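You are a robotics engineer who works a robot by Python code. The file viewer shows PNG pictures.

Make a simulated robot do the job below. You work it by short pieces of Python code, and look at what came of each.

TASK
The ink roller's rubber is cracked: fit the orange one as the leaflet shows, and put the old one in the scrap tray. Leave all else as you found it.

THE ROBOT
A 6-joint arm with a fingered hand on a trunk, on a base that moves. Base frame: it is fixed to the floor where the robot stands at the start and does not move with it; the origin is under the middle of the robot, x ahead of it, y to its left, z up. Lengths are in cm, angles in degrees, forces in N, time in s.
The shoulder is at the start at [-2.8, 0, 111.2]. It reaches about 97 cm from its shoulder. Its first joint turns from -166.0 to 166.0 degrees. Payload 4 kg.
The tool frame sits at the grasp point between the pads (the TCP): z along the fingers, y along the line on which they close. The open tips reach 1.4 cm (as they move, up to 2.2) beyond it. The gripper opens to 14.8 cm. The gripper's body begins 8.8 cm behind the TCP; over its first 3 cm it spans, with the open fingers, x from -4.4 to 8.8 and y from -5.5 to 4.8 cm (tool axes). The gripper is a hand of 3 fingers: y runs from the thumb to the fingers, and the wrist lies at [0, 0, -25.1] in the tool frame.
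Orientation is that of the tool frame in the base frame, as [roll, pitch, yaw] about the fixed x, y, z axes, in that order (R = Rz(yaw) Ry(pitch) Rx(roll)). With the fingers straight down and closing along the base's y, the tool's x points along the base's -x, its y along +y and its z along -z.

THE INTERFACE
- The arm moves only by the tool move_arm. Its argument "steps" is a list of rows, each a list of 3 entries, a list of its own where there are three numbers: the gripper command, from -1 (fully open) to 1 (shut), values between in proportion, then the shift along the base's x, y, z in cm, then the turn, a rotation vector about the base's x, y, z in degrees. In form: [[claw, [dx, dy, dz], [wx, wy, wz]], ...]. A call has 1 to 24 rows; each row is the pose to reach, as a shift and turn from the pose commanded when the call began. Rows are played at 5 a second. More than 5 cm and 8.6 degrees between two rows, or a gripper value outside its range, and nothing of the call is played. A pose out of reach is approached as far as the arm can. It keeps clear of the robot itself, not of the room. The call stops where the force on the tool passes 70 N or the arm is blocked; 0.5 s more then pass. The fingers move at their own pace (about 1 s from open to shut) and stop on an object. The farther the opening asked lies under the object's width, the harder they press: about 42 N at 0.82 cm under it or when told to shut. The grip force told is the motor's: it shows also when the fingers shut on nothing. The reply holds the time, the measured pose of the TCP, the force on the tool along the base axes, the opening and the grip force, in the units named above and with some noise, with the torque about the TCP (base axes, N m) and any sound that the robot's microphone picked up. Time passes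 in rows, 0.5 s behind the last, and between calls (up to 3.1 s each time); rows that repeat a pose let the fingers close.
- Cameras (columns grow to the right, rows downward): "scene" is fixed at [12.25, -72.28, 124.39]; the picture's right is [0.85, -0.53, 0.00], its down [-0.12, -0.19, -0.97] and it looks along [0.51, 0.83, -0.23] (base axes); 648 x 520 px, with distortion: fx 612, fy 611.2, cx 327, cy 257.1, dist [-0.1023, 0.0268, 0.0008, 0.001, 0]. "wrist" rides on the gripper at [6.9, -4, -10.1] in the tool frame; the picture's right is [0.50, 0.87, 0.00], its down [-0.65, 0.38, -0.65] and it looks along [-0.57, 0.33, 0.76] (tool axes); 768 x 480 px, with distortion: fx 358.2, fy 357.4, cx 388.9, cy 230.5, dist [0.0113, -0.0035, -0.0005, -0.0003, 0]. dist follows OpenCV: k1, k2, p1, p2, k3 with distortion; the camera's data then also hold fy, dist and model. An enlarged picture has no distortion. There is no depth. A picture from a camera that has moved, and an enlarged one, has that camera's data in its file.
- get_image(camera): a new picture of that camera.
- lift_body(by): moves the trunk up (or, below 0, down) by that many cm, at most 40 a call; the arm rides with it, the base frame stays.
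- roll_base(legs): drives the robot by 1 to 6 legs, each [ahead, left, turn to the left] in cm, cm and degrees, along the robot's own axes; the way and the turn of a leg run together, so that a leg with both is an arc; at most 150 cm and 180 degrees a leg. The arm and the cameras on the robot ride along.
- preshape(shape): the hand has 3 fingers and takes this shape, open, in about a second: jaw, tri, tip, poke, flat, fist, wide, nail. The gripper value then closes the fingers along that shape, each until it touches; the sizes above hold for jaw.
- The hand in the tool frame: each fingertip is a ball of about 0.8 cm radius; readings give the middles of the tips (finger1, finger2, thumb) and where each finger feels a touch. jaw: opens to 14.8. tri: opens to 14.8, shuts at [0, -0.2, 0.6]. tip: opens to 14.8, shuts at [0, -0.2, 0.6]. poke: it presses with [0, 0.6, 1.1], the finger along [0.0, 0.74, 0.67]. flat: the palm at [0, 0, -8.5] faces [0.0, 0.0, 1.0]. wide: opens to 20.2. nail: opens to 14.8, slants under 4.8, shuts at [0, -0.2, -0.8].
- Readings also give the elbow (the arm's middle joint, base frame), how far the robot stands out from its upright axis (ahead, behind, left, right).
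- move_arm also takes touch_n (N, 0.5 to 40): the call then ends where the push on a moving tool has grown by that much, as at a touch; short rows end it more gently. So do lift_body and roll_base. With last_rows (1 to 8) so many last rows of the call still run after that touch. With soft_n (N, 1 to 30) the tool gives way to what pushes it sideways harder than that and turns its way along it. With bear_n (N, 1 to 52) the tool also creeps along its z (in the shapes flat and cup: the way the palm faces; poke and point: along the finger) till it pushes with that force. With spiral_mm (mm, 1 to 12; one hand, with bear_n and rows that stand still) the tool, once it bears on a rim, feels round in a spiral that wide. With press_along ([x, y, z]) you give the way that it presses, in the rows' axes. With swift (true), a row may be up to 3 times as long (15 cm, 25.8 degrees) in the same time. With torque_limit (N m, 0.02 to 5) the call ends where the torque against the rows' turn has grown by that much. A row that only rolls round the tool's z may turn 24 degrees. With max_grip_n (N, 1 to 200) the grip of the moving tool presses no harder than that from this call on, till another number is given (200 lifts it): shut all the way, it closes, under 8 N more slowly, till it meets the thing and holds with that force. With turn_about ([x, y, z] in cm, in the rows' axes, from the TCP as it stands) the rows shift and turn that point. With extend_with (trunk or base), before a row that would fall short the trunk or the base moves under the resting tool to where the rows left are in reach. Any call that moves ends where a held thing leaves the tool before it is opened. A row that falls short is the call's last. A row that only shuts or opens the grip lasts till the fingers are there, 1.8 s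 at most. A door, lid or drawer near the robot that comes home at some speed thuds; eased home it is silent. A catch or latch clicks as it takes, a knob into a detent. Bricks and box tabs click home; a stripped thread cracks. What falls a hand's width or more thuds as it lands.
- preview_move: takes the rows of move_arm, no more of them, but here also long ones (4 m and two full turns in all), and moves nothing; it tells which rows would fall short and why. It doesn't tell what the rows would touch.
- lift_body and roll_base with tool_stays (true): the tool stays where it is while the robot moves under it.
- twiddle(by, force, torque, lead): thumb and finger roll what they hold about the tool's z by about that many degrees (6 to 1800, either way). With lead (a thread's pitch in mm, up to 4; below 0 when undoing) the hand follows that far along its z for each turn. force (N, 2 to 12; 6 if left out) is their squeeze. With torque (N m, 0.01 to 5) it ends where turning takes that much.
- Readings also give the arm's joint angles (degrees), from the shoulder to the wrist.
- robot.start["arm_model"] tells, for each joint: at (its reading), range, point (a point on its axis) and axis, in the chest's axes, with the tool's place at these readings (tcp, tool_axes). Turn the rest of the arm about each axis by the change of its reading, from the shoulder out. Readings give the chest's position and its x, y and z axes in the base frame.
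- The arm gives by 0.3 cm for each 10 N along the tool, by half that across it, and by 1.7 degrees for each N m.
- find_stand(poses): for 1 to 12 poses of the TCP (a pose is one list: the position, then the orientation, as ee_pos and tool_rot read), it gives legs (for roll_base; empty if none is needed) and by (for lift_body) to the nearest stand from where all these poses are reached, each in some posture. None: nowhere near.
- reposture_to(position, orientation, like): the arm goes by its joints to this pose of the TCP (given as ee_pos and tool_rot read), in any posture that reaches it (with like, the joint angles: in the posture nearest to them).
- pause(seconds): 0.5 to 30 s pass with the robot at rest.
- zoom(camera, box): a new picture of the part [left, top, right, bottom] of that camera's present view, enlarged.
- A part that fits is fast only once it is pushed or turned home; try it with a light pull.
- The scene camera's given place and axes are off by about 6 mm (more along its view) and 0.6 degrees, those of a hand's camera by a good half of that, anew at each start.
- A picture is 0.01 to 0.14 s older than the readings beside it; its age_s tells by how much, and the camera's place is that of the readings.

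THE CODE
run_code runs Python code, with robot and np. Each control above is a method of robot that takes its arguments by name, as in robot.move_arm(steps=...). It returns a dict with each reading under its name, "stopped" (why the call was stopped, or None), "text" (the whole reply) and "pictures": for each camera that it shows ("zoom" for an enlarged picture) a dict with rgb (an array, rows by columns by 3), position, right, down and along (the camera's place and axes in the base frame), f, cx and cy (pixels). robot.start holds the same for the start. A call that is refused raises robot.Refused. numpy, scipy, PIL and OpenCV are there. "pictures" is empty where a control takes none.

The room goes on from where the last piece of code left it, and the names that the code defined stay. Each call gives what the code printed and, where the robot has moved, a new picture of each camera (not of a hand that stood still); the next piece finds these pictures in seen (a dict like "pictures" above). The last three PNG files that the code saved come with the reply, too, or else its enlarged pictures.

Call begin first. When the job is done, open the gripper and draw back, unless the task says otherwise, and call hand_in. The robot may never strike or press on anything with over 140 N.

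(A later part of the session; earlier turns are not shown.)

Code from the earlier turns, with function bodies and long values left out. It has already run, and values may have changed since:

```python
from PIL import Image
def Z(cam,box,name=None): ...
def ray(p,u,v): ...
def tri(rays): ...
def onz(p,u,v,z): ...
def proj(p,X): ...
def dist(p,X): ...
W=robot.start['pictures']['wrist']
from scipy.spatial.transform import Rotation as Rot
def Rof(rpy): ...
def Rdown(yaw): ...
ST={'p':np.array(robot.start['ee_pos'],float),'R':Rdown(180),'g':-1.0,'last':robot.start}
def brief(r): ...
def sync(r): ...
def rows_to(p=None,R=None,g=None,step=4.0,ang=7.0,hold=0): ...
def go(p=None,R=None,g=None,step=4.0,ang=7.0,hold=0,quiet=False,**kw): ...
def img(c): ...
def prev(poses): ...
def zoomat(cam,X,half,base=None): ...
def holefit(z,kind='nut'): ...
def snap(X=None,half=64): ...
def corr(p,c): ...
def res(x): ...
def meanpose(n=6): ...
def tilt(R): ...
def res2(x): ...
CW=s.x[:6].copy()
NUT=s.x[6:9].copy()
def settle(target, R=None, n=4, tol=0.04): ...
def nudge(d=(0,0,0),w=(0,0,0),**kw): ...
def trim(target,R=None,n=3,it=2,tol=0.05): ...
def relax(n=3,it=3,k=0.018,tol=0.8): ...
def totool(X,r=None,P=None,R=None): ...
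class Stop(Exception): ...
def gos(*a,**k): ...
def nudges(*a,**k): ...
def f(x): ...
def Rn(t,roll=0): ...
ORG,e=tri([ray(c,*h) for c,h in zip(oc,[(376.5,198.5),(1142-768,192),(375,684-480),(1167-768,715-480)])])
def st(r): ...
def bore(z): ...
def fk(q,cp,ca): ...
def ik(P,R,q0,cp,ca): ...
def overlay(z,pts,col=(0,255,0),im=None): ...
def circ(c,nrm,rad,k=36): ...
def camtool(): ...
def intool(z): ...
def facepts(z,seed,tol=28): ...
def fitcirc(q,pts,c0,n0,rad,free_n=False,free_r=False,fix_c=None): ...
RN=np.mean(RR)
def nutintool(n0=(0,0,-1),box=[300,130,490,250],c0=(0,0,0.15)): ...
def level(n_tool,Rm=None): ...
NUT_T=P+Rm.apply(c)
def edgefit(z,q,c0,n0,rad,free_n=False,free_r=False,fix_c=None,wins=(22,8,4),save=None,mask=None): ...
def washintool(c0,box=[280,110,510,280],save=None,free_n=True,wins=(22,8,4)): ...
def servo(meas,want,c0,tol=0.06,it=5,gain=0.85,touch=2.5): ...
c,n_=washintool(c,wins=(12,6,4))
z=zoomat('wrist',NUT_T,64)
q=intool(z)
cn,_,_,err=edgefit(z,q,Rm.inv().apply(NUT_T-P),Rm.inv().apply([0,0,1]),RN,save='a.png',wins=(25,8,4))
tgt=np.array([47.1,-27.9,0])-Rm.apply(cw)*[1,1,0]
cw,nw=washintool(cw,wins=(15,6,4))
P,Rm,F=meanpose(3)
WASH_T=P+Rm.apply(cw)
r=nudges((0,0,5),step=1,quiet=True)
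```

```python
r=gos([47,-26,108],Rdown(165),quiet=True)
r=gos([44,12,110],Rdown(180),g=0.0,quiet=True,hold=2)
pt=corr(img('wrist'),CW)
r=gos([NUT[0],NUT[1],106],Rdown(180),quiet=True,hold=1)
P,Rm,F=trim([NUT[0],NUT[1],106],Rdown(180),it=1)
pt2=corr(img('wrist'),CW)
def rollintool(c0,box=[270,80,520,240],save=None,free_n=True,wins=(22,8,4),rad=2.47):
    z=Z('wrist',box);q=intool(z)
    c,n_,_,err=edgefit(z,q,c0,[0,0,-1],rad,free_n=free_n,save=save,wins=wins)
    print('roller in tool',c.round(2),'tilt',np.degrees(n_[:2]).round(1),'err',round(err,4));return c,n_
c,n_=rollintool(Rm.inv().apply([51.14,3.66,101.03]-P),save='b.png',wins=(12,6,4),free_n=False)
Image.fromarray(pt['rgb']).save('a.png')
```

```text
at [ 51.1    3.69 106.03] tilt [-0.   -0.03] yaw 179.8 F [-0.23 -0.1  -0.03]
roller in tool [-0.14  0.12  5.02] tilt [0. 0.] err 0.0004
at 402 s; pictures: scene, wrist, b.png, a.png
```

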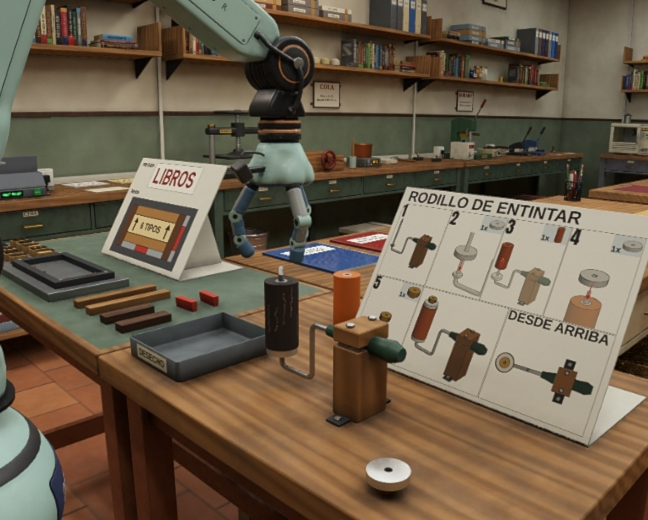

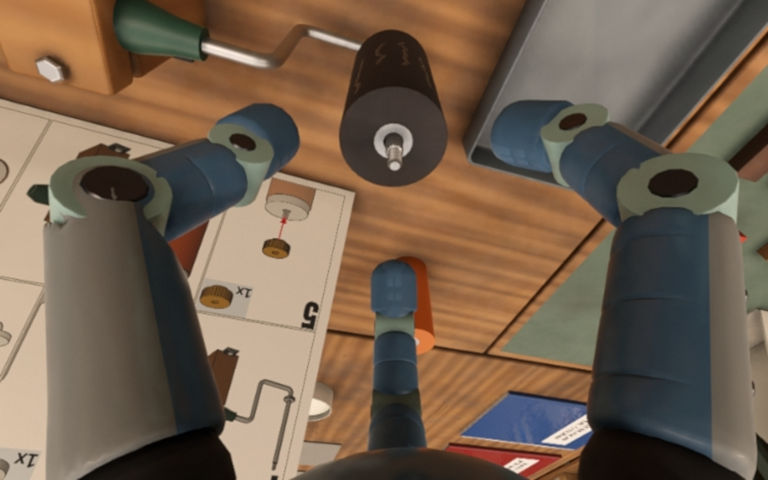

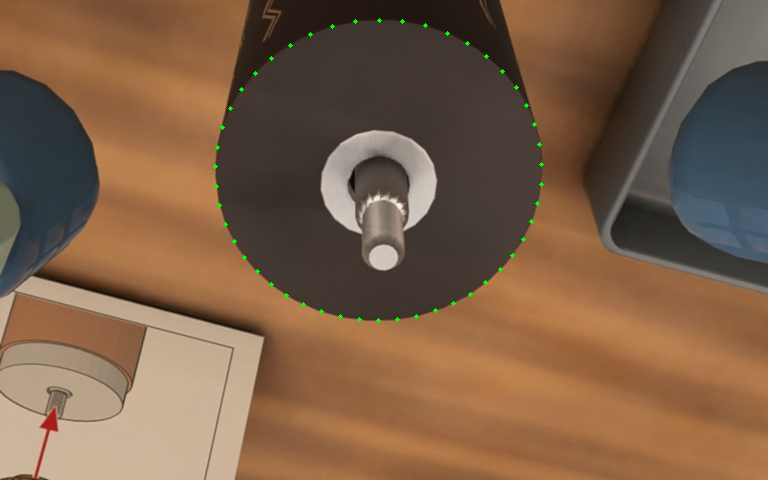

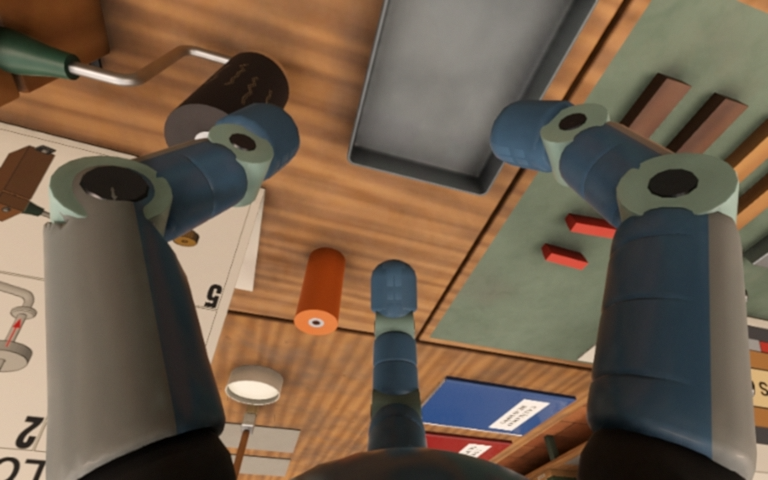

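```python
Wc=corr(W,CW)
t4,e4=tri([ray(pt,349,160),ray(Wc,514,271),ray(pt2,468,163)]);t3,e3=tri([ray(pt,485,195),ray(Wc,579,286)]);print(t4,e4,t3,e3)
zr=(t4[2]+t3[2])/2
t1=onz(Wc,567,180,zr);t2=onz(Wc,647,207,zr);print(t1,t2);TRAY=(t1+t2+t3+t4)/4;print('tray',TRAY)
r=nudges(Rm.apply(c-[0.03,-0.05,-1.5]),step=1.0,touch_n=4,quiet=True,hold=1);st(r)
BOXR=[270,130,520,330]
rm=lambda c0,**k: rollintool(c0,box=BOXR,wins=(14,6,4),**k)
c,n_=rm([0,0,-1.5],save='a.png',free_n=False)
```

```text
[54.80311653 13.30591481 89.25047903] [0.213, 0.115, 0.102] [52.03896413 27.83832748 88.62352089] [0.405, 0.405]
[36.32890489  6.69273001 88.93699996] [33.76772802 21.49904267 88.93699996]
tray [44.23467839 17.33400374 88.93699996]
404.5 [51.2, 3.85, 99.34] gap 7.34 0.0 tips [[3.92, 2.22, 0.67], [-3.83, 2.14, 0.62], [0.05, -4.55, 0.57]] touch None F [-1.4, 0.9, -0.1] None
roller in tool [-0.02 -0.05 -1.61] tilt [0. 0.] err 0.0009
at 405 s; pictures: scene, wrist, a.png
```

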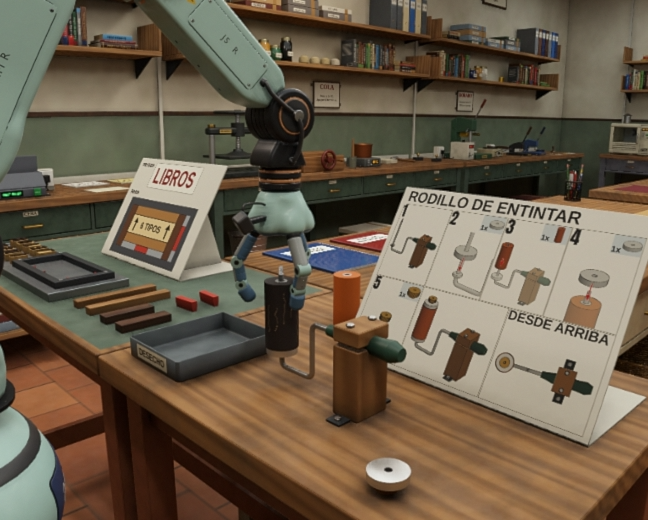

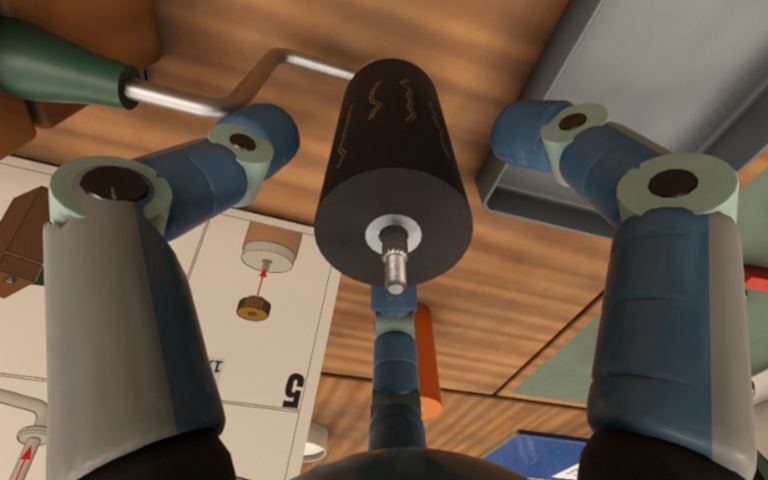

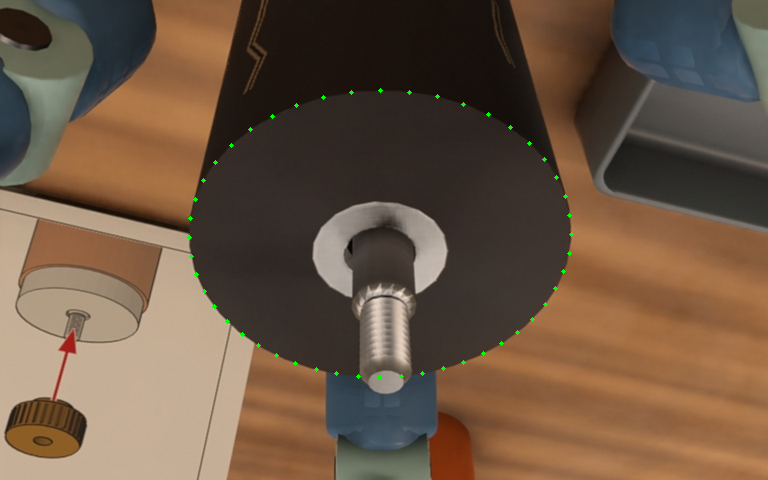

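```python
r=gos(g=1.0,hold=5,max_grip_n=10,quiet=True);st(r)
relax(n=2,it=2)
log=[]
for i in range(6):
    r=nudge((0,0,2.0),step=0.4,touch_n=8,quiet=True,hold=2);st(r)
    if r['stopped']: break
    F=np.array(r['mean force'])
    if np.abs(F[:2]).max()>1.0: nudges((F[0]*0.02,F[1]*0.02,0),quiet=True)
c,n_=rm([0,0,-1.6],save='a.png',free_n=False)
old_s=Z('scene',[225,215,333,302]);Image.fromarray(old_s['rgb']).save('b.png')
```

```text
407.1 [51.19, 3.84, 99.31] gap 4.33 10.0 tips [[2.61, 1.49, 0.56], [-2.47, 1.47, 0.6], [0.02, -2.89, 0.61]] touch [[2.19, 1.12, 0.55], [-2.03, 1.09, 0.66], [-0.13, -2.4, 0.54]] F [0.1, -0.15, -0.03] None
at [51.19  3.84 99.31] tilt [-0.  -0.1] F [ 0.4  -0.35 -0.4 ]
409.7 [51.19, 3.75, 101.44] gap 4.33 9.8 tips [[2.48, 1.54, 0.52], [-2.47, 1.47, 0.6], [0.04, -3.04, 0.59]] touch [[2.16, 1.15, 0.58], [-2.09, 1.11, 0.61], [-0.15, -2.45, 0.59]] F [0.22, -0.26, -2.53] None
411.4 [51.17, 3.9, 103.47] gap 4.3 10.4 tips [[2.58, 1.38, 0.62], [-2.47, 1.47, 0.6], [0.04, -3.04, 0.59]] touch [[2.15, 1.13, 0.58], [-2.03, 1.01, 0.58], [-0.07, -2.37, 0.59]] F [-0.51, -0.28, -2.21] None
413.0 [51.16, 3.77, 105.38] gap 4.28 9.4 tips [[2.58, 1.38, 0.62], [-2.47, 1.47, 0.6], [0.04, -3.04, 0.59]] touch [[2.16, 1.03, 0.62], [-1.97, 1.03, 0.51], [-0.05, -2.48, 0.59]] F [-0.1, -0.38, -2.55] None
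414.6 [51.17, 3.73, 107.36] gap 4.28 9.6 tips [[2.58, 1.38, 0.62], [-2.46, 1.41, 0.53], [0.04, -3.04, 0.59]] touch [[2.15, 1.02, 0.57], [-2.02, 1.04, 0.58], [0.04, -2.55, 0.6]] F [0.07, -0.06, -2.1] None
416.3 [51.03, 3.74, 109.31] gap 4.4 9.7 tips [[2.58, 1.39, 0.49], [-2.54, 1.27, 0.4], [0.04, -3.04, 0.59]] touch [[2.14, 1.01, 0.63], [-2.14, 1.05, 0.54], [-0.03, -2.49, 0.5]] F [-0.35, -0.19, -2.27] None
418.0 [51.14, 3.71, 111.39] gap 4.4 10.3 tips [[2.58, 1.39, 0.49], [-2.54, 1.27, 0.4], [0.04, -3.04, 0.59]] touch [[2.09, 0.98, 0.65], [-2.07, 1.01, 0.45], [-0.13, -2.53, 0.6]] F [0.08, -0.07, -2.11] None
roller in tool [-0.09 -0.14 -1.61] tilt [0. 0.] err 0.0073
at 418 s; pictures: scene, wrist, a.png, b.png
```

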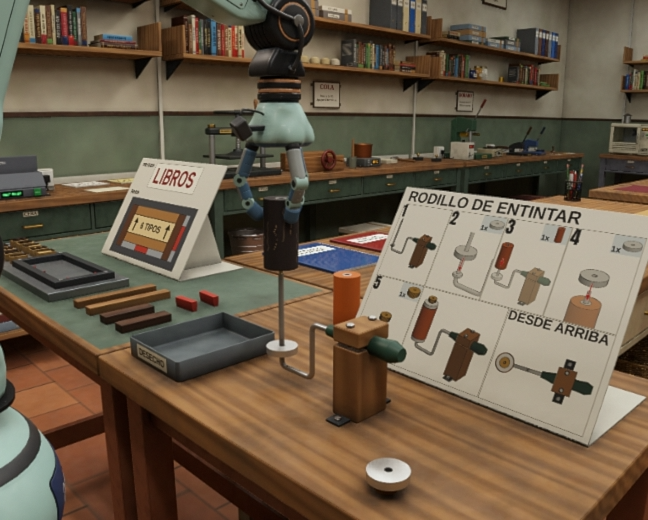

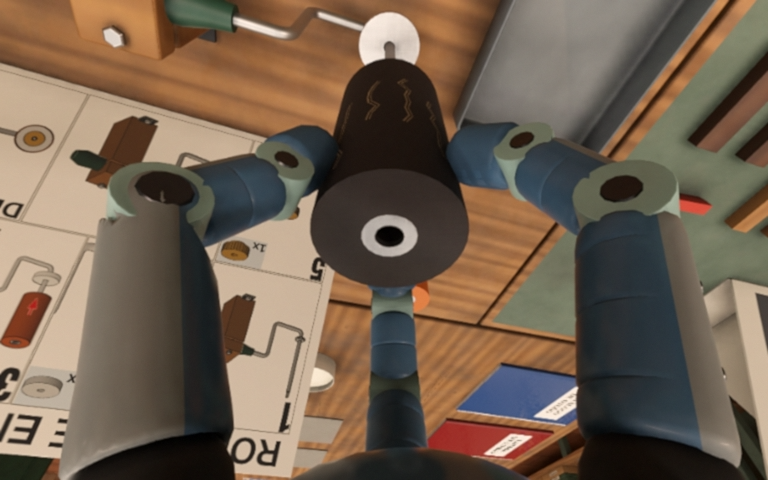

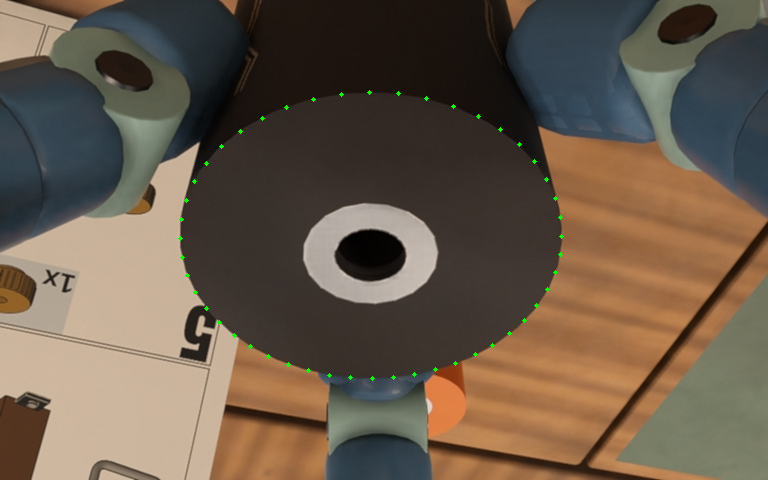

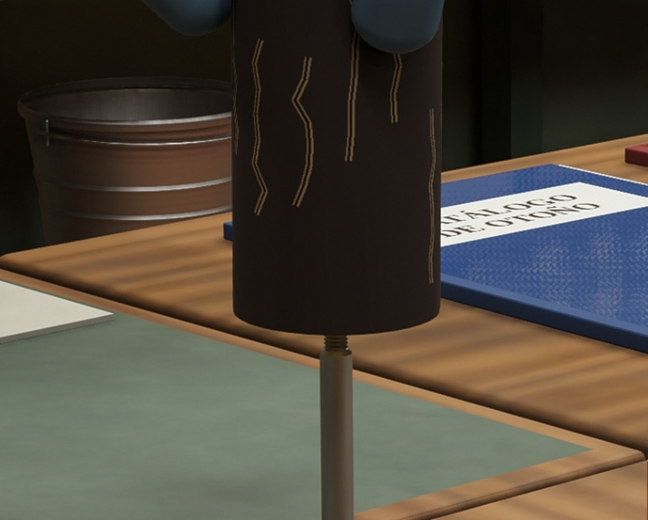

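```python
old_w=Z('wrist',[300,0,480,112]); old_P=meanpose(3)
r=nudges((0,0,2.5),step=0.5,touch_n=8,quiet=True);st(r)
r=gos([TRAY[0],TRAY[1],113.5],Rdown(180),step=2,quiet=True);st(r)
r=gos([TRAY[0],TRAY[1],96.5],Rdown(180),step=1.5,quiet=True,hold=1);st(r)
r=nudge((0,0,-2.6),step=0.12,touch_n=2.5,quiet=True);st(r)
P,Rm,F=meanpose(2);print(P,F)
```

```text
420.9 [51.24, 3.8, 114.02] gap 4.32 10.3 tips [[2.67, 1.34, 0.62], [-2.54, 1.42, 0.62], [0.04, -3.04, 0.59]] touch [[2.18, 0.92, 0.62], [-2.06, 1.02, 0.57], [-0.03, -2.49, 0.59]] F [-0.3, -0.2, -2.1] None
422.9 [44.38, 17.33, 113.37] gap 4.32 9.8 tips [[2.67, 1.34, 0.62], [-2.54, 1.42, 0.62], [0.04, -3.04, 0.59]] touch [[2.18, 1.01, 0.56], [-2.06, 1.01, 0.54], [0.03, -2.5, 0.62]] F [0.3, 0.1, -2.8] None
425.8 [44.19, 17.25, 96.52] gap 4.24 9.9 tips [[2.49, 1.39, 0.65], [-2.51, 1.36, 0.58], [0.04, -3.04, 0.59]] touch [[2.08, 0.94, 0.57], [-2.04, 1.03, 0.56], [-0.06, -2.5, 0.57]] F [-0.3, 0.8, -3.1] None
t 429.6 pos [44.23, 17.19, 94.83] rot [180.0, 0.0, 179.8] F [0.1, -0.4, -2.2] T [-0.02, 0.01, -0.01] gap 4.27 gf 9.6 stop stopped in row 16: the force on the tool changed by as much as was asked; the commanded pose now lies on the row's line, as far along as the tool got
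   | touch: [[2.25, 0.98, 0.63], [-2.11, 1.02, 0.63], [-0.09, -2.47, 0.49]]
   | joints allow a turn about the tool's z of: [230.0, -110.0]
   | stopped in row 16: the force on the tool changed by as much as was asked; the commanded pose now lies on the row's line, as far along as the tool got
429.6 [44.23, 17.19, 94.83] gap 4.27 9.6 tips [[2.49, 1.39, 0.65], [-2.51, 1.36, 0.58], [0.04, -3.04, 0.59]] touch [[2.25, 0.98, 0.63], [-2.11, 1.02, 0.63], [-0.09, -2.47, 0.49]] F [0.1, -0.4, -2.2] stopped in row 16: the force on the tool changed by as much as was asked; the commanded pose now lies on the row's line, as far along as the tool got
[44.23 17.19 94.83] [ 0.    0.2  -1.85]
at 431 s; pictures: scene, wrist, 500_zoom.png
```

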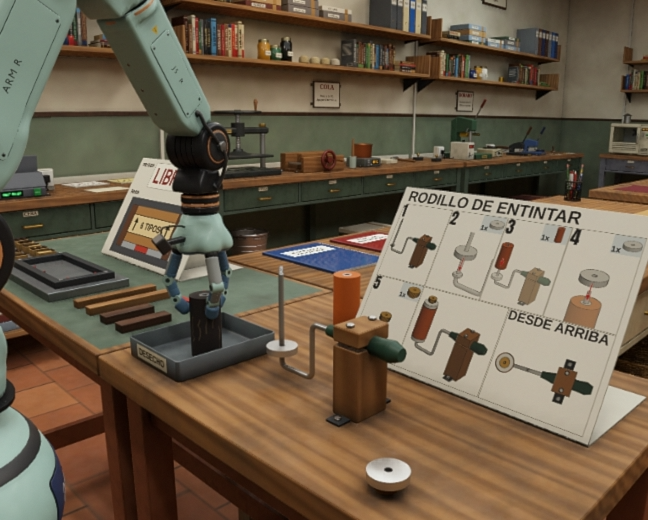

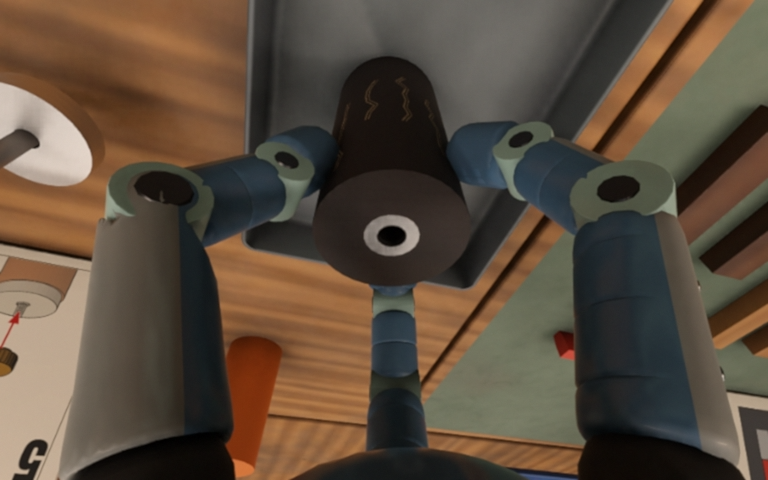

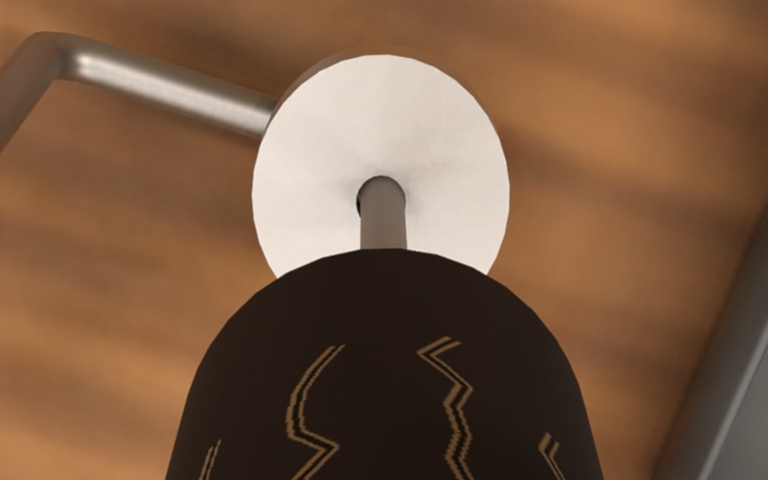

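```python
r=nudges((0,0,-0.08),quiet=True,hold=2);st(r)
r=gos(g=0.0,hold=2,quiet=True);st(r)
r=nudges((0,0,6),step=1.5,quiet=True)
r=gos([48,17.5,109],quiet=True)
r=gos([ORG[0]-3,ORG[1],106],Rdown(120),quiet=True)
r=gos([ORG[0],ORG[1],101],Rdown(120),step=2,quiet=True,hold=1)
P,Rm,F=trim([ORG[0],ORG[1],101],Rdown(120),it=1)
c,n_=rollintool(Rm.inv().apply(ORG-P),save='b.png',wins=(20,6,4),free_n=True);print(P+Rm.apply(c))
r=nudges(Rm.apply(c-[-0.03,-0.05,-1.6]),step=1.0,touch_n=4,quiet=True,hold=1);st(r)
c,n_=rm([0,0,-1.6],save='a.png',free_n=True)
```

```text
431.4 [44.18, 17.34, 94.65] gap 4.29 10.3 tips [[2.49, 1.39, 0.65], [-2.51, 1.36, 0.58], [0.04, -3.04, 0.59]] touch [[2.11, 1.02, 0.63], [-2.06, 1.06, 0.62], [-0.11, -2.53, 0.65]] F [-0.02, -0.79, -0.57] None
433.0 [44.18, 17.24, 94.73] gap 7.33 0.1 tips [[3.97, 2.24, 0.53], [-3.82, 2.23, 0.61], [-0.01, -4.52, 0.62]] touch None F [-0.08, -0.26, 0.23] None
at [ 71.92  17.87 101.11] tilt [-0.04 -0.14] yaw 120.1 F [0.23 0.13 0.2 ]
roller in tool [-0.08  0.13  5.  ] tilt [-0.1 -0.1] err 0.0005
[72.06599167 17.85579618 96.10911372]
445.2 [72.23, 17.9, 94.6] gap 7.33 0.0 tips [[3.97, 2.24, 0.53], [-3.82, 2.23, 0.61], [-0.01, -4.52, 0.62]] touch None F [-0.3, -0.2, -0.2] None
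roller in tool [ 0.01 -0.06 -1.43] tilt [-0.1 -0.2] err 0.0006
at 445 s; pictures: scene, wrist, b.png, a.png
```

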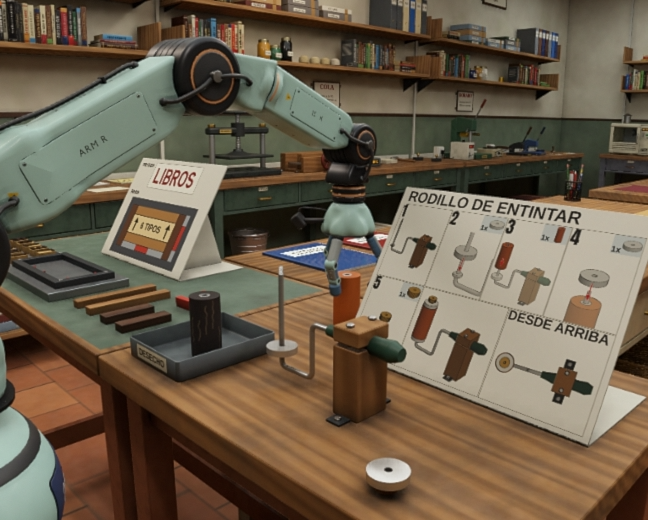

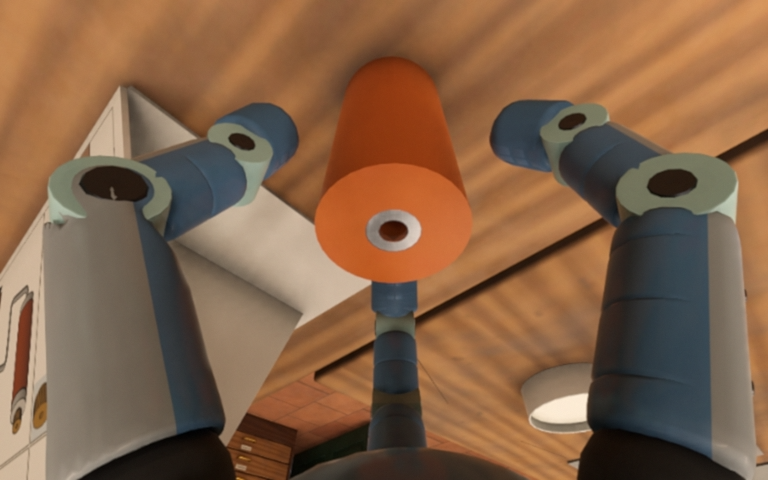

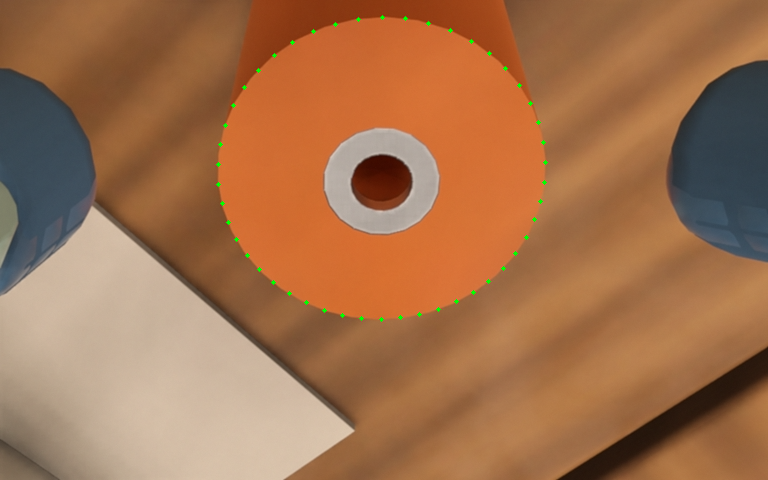

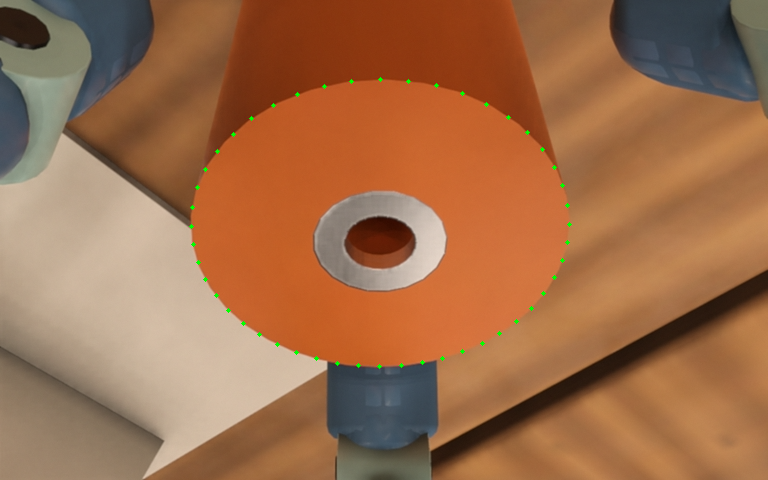

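```python
r=gos(g=1.0,hold=5,max_grip_n=10,quiet=True);st(r)
r=nudges((0,0,2),step=0.5,quiet=True);st(r)
c,n_=rm(c,free_n=True)
r=gos([70,18,102],Rdown(120),step=1.5,quiet=True)
r=gos([60,13,114.5],Rdown(150),step=1.5,ang=4,quiet=True);st(r)
r=gos([51.15,3.7,114.5],Rdown(180),step=1.5,ang=4,quiet=True,hold=2);st(r)
P,Rm,F=trim([51.15,3.7,113.2],Rdown(180),it=2)
c,n_=rm(c,free_n=True,save='a.png')
new_s=Z('scene',[225,215,333,302]);Image.fromarray(new_s['rgb']).save('b.png')
new_w=Z('wrist',[300,0,480,112]);Image.fromarray(new_w['rgb']).save('c.png')
```

```text
447.4 [72.24, 17.91, 94.57] gap 4.24 10.3 tips [[2.5, 1.53, 0.58], [-2.36, 1.46, 0.6], [-0.01, -3.0, 0.59]] touch [[2.22, 1.13, 0.6], [-2.01, 1.13, 0.62], [0.02, -2.36, 0.56]] F [0.07, -0.11, -0.09] None
448.6 [72.25, 17.67, 96.41] gap 4.24 9.9 tips [[2.5, 1.53, 0.58], [-2.36, 1.46, 0.6], [-0.01, -3.0, 0.59]] touch [[2.17, 1.1, 0.56], [-2.05, 0.94, 0.6], [0.0, -2.46, 0.64]] F [-0.2, 0.0, -3.0] None
roller in tool [ 0.02 -0.11 -1.45] tilt [ 0.4 -0.9] err 0.0004
452.9 [60.07, 13.1, 114.43] gap 4.2 10.2 tips [[2.59, 1.36, 0.64], [-2.4, 1.3, 0.69], [-0.01, -3.0, 0.59]] touch [[2.19, 0.94, 0.59], [-2.06, 0.97, 0.63], [-0.06, -2.5, 0.6]] F [0.0, 0.0, -2.5] None
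455.2 [51.2, 3.89, 114.38] gap 4.23 10.3 tips [[2.53, 1.38, 0.54], [-2.4, 1.3, 0.69], [0.05, -3.13, 0.59]] touch [[2.17, 1.01, 0.57], [-1.97, 0.87, 0.61], [0.0, -2.51, 0.58]] F [-0.39, -0.25, -2.21] None
at [ 51.25   3.69 113.28] tilt [-0.3  0.1] yaw -179.8 F [ 0.13  0.03 -2.13]
roller in tool [-0.01 -0.21 -1.43] tilt [-0.  -1.1] err 0.0007
at 461 s; pictures: scene, wrist, a.png, b.png, c.png
```

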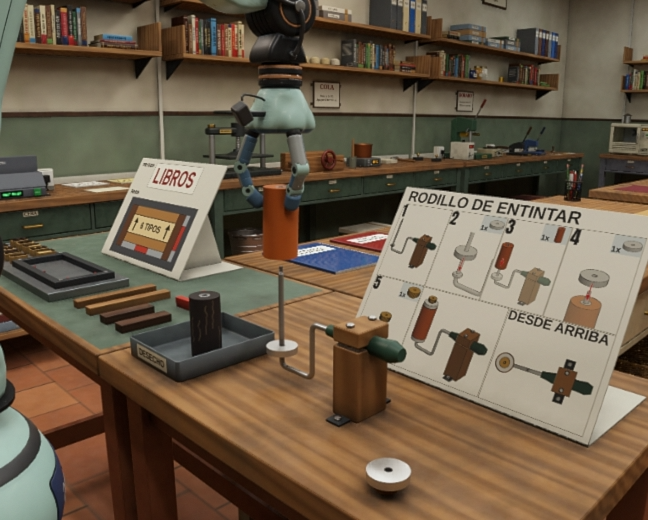

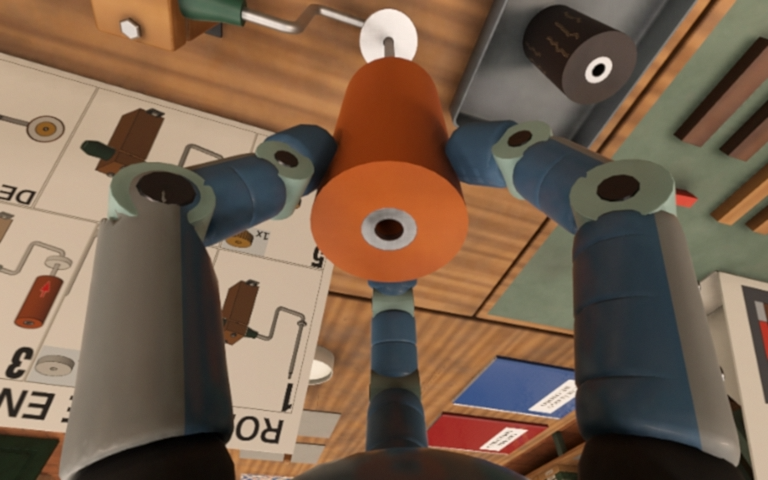

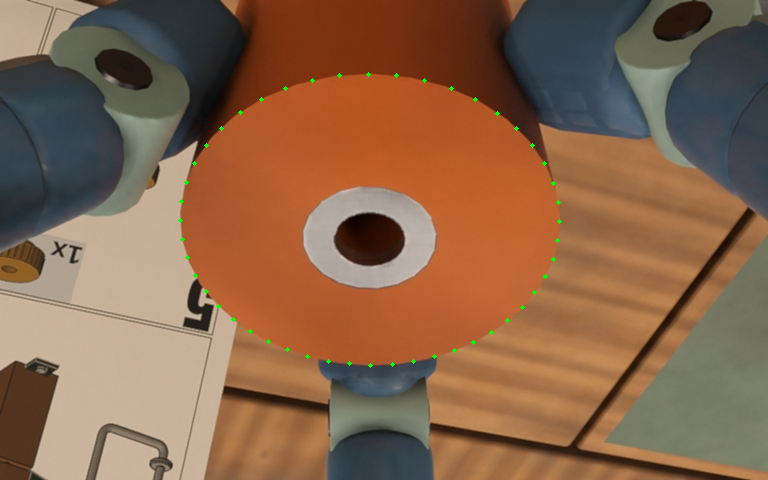

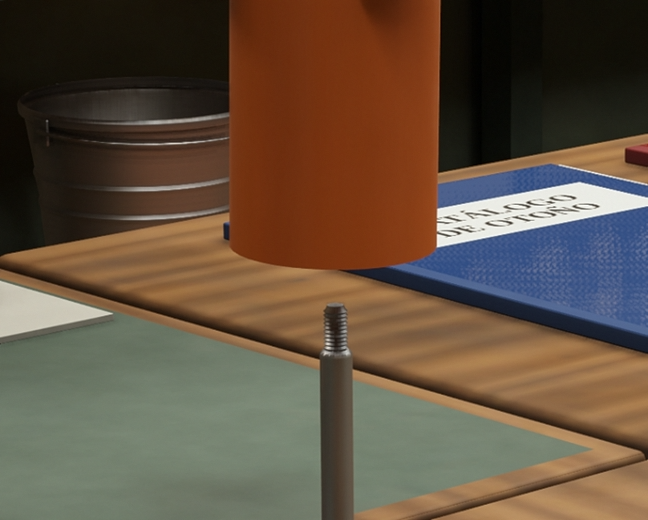

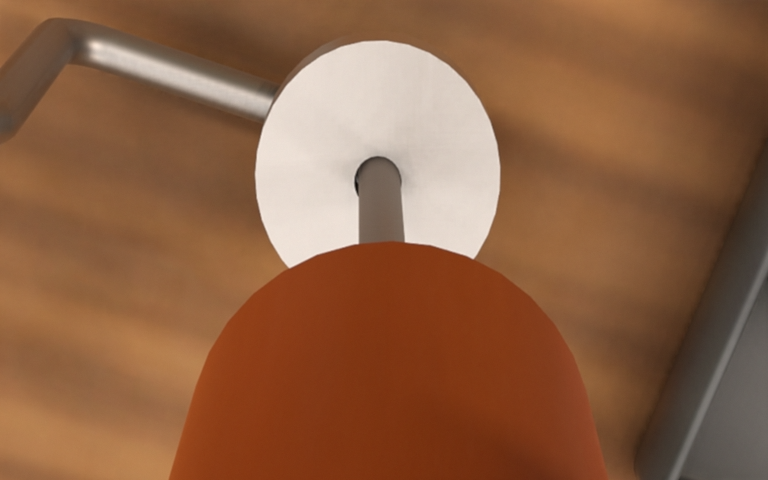

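```python
w=level(n_,Rm);print(w)
bot=Rm.apply(c-10*n_)
d=bot-Rot.from_rotvec(w,degrees=True).apply(bot)
r=nudges(d+[-0.03,-0.03,-0.9],w,quiet=True,hold=2,step=0.3,touch_n=3);st(r)
new_s=Z('scene',[225,215,333,302]);Image.fromarray(new_s['rgb']).save('a.png')
new_w=Z('wrist',[300,0,480,112]);Image.fromarray(new_w['rgb']).save('b.png')
c,n_=rm(c,free_n=True)
```

```text
[-1.16318514 -0.34518969  0.        ]
462.4 [51.19, 3.84, 112.31] gap 4.18 9.8 tips [[2.52, 1.45, 0.63], [-2.48, 1.32, 0.61], [0.0, -3.03, 0.5]] touch [[2.18, 0.88, 0.57], [-2.12, 0.9, 0.69], [0.01, -2.49, 0.64]] F [-0.25, 0.0, -2.51] None
roller in tool [-0.01 -0.21 -1.42] tilt [-0.  -1.1] err 0.0012
at 462 s; pictures: scene, wrist, a.png, b.png
```

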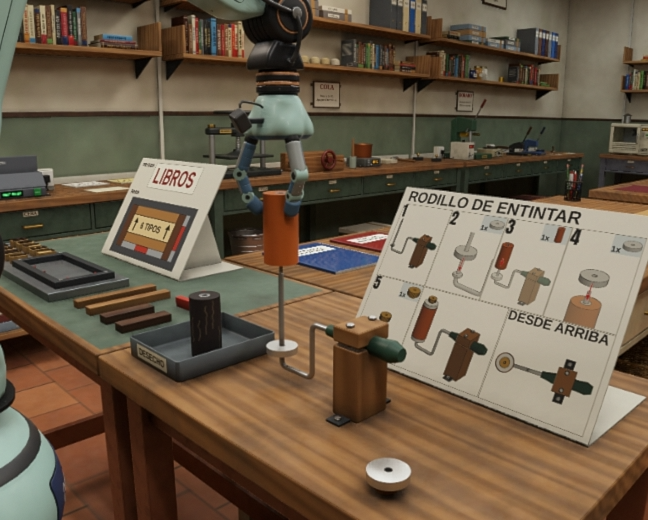

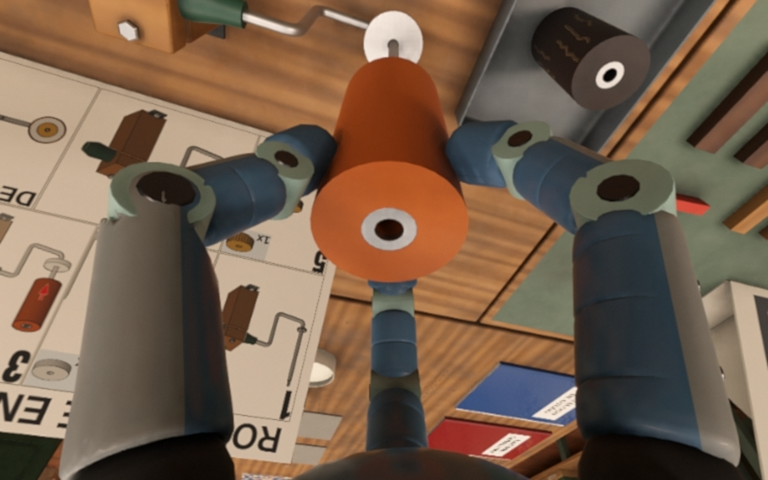

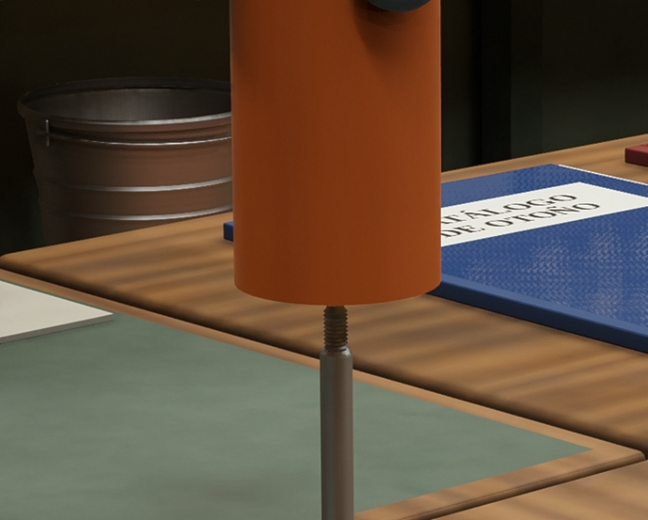

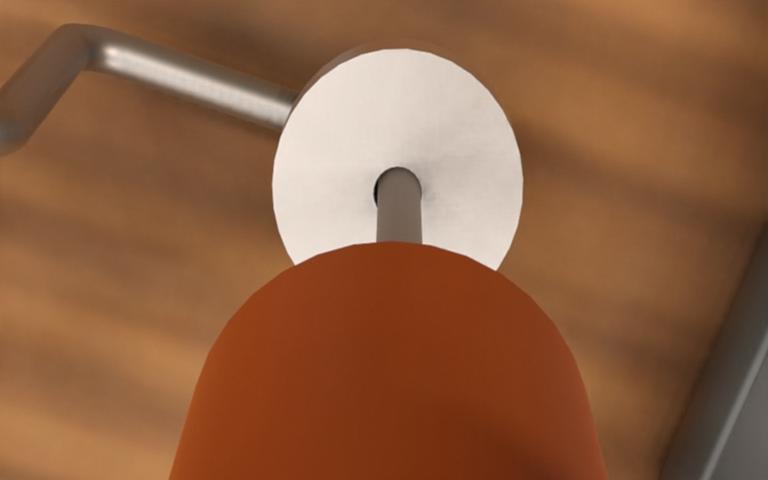

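```python
r=nudges((0.02,0.12,0),quiet=True,hold=2);st(r)
r=nudge((0,0,-2.4),step=0.15,touch_n=3,quiet=True,hold=2);st(r)
new_s=Z('scene',[225,215,333,302]);Image.fromarray(new_s['rgb']).save('a.png')
new_w=Z('wrist',[300,0,480,112]);Image.fromarray(new_w['rgb']).save('b.png')
c,n_=rm(c,free_n=True)
```

```text
463.1 [51.07, 3.97, 112.4] gap 4.24 10.3 tips [[2.52, 1.45, 0.63], [-2.48, 1.32, 0.61], [0.0, -3.03, 0.5]] touch [[2.22, 1.02, 0.61], [-2.09, 0.86, 0.54], [0.03, -2.5, 0.57]] F [0.14, 0.12, -2.55] None
466.9 [51.24, 4.03, 110.04] gap 4.24 10.1 tips [[2.52, 1.45, 0.63], [-2.48, 1.32, 0.61], [0.0, -3.03, 0.5]] touch [[2.21, 1.06, 0.51], [-2.05, 0.94, 0.52], [0.04, -2.47, 0.61]] F [-0.34, 0.28, -2.38] None
roller in tool [-0.01 -0.17 -1.44] tilt [-0.1 -0.5] err 0.001
at 467 s; pictures: scene, wrist, a.png, b.png
```

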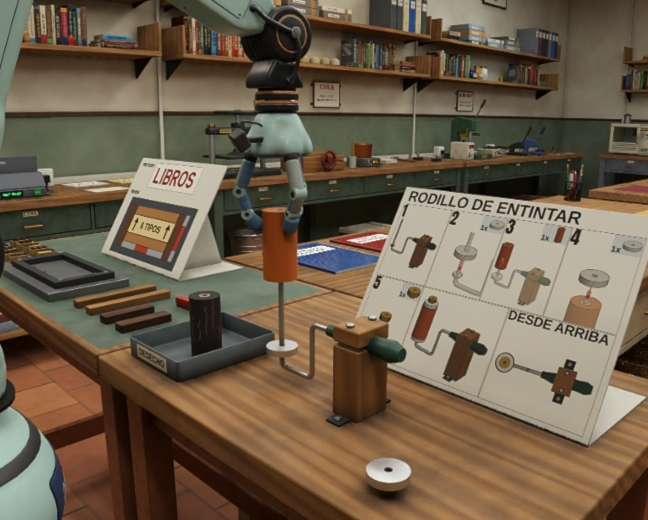

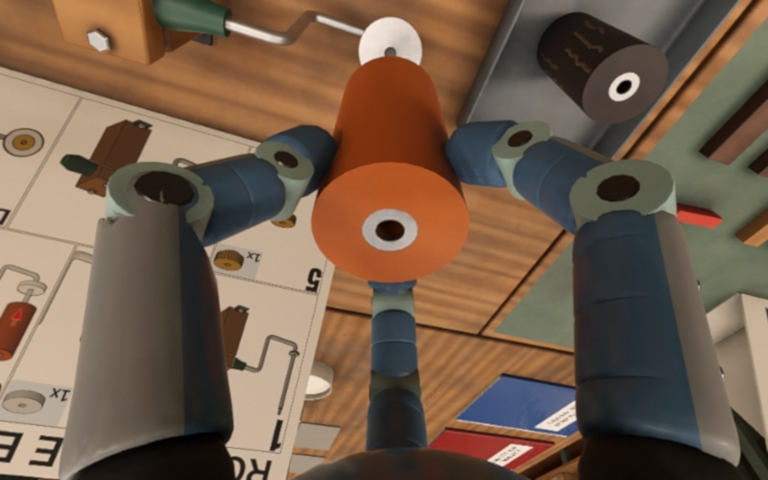

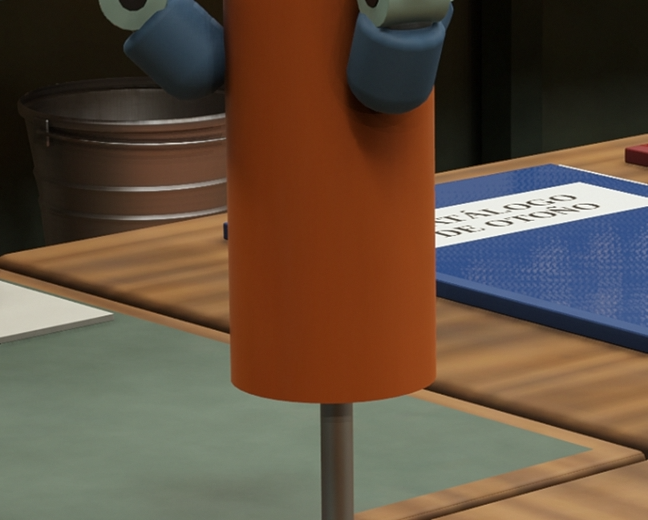

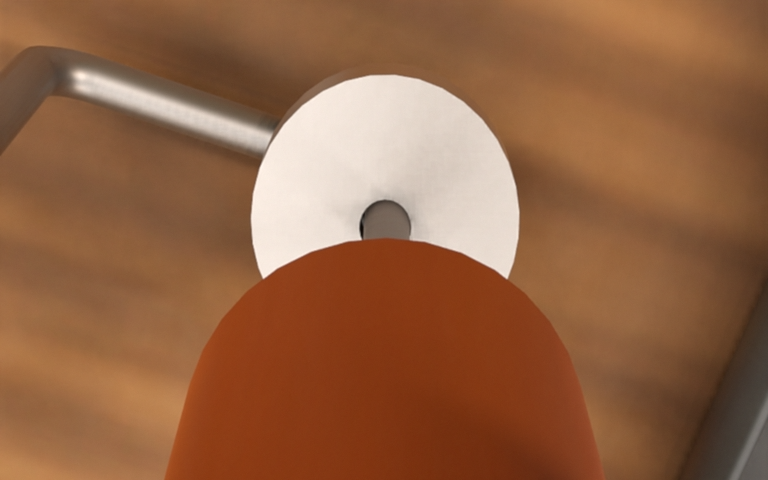

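```python
r=nudges((-0.03,-0.1,0),quiet=True)
for i in range(5):
    r=nudge((0,0,-1.95),step=0.35,touch_n=4,quiet=True,hold=2);st(r)
    if r['stopped']: break
    F=np.array(r['mean force'])
    if np.abs(F[:2]).max()>1.0: nudges((F[0]*0.02,F[1]*0.02,0),quiet=True)
if not r['stopped']:
    r=nudge((0,0,-1.2),step=0.1,touch_n=3,quiet=True);st(r)
P,Rm,F=meanpose(2);print(P,F)
c,n_=rm(c,free_n=True);print('top',P+Rm.apply(c))
za=Z('scene',[225,225,333,312]);zb=Z('scene',[225,300,333,387])
```

```text
469.2 [51.08, 3.89, 107.98] gap 4.24 9.7 tips [[2.52, 1.45, 0.63], [-2.48, 1.32, 0.61], [0.0, -3.03, 0.5]] touch [[2.22, 1.0, 0.62], [-2.07, 0.92, 0.52], [0.04, -2.52, 0.63]] F [0.01, 0.06, -2.29] None
471.0 [50.96, 3.96, 106.05] gap 4.24 10.0 tips [[2.52, 1.45, 0.63], [-2.48, 1.32, 0.61], [0.0, -3.03, 0.5]] touch [[2.23, 1.0, 0.59], [-2.05, 0.88, 0.58], [0.0, -2.45, 0.62]] F [1.06, 0.54, -2.0] None
473.1 [51.11, 3.94, 104.15] gap 4.24 10.4 tips [[2.63, 1.41, 0.59], [-2.48, 1.32, 0.61], [0.0, -3.03, 0.5]] touch [[2.27, 1.09, 0.55], [-2.08, 1.02, 0.6], [0.0, -2.52, 0.61]] F [0.0, -0.02, -2.43] None
474.9 [51.14, 3.9, 102.24] gap 4.24 10.2 tips [[2.63, 1.41, 0.59], [-2.48, 1.32, 0.61], [0.0, -3.03, 0.5]] touch [[2.15, 1.03, 0.57], [-2.06, 0.95, 0.65], [0.04, -2.48, 0.68]] F [0.38, 0.1, -2.93] None
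476.7 [51.24, 3.86, 100.25] gap 4.24 10.1 tips [[2.45, 1.43, 0.52], [-2.48, 1.32, 0.61], [0.0, -3.03, 0.5]] touch [[2.19, 0.95, 0.66], [-2.09, 0.97, 0.57], [-0.07, -2.56, 0.62]] F [1.05, 0.83, -1.46] None
t 479.6 pos [51.08, 3.87, 99.46] rot [-179.3, 0.2, -179.9] F [0.4, 0.1, -1.4] T [0.01, 0.0, 0.0] gap 4.26 gf 10.3 stop stopped in row 9: the force on the tool changed by as much as was asked; the commanded pose now lies on the row's line, as far along as the tool got
   | touch: [[2.23, 0.99, 0.58], [-2.05, 0.91, 0.61], [-0.04, -2.45, 0.64]]
   | joints allow a turn about the tool's z of: [250.0, -90.0]
   | stopped in row 9: the force on the tool changed by as much as was asked; the commanded pose now lies on the row's line, as far along as the tool got
479.6 [51.08, 3.87, 99.46] gap 4.26 10.3 tips [[2.45, 1.43, 0.52], [-2.48, 1.32, 0.61], [0.0, -3.03, 0.5]] touch [[2.23, 0.99, 0.58], [-2.05, 0.91, 0.61], [-0.04, -2.45, 0.64]] F [0.4, 0.1, -1.4] stopped in row 9: the force on the tool changed by as much as was asked; the commanded pose now lies on the row's line, as far along as the tool got
[51.09  3.87 99.46] [-0.05  0.15 -1.9 ]
roller in tool [-0.02 -0.14 -1.42] tilt [ 0.1 -0.3] err 0.001
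top [ 51.10132571   3.74995758 100.88029037]
at 481 s; pictures: scene, wrist, 571_zoom.png, 572_zoom.png, 573_zoom.png
```

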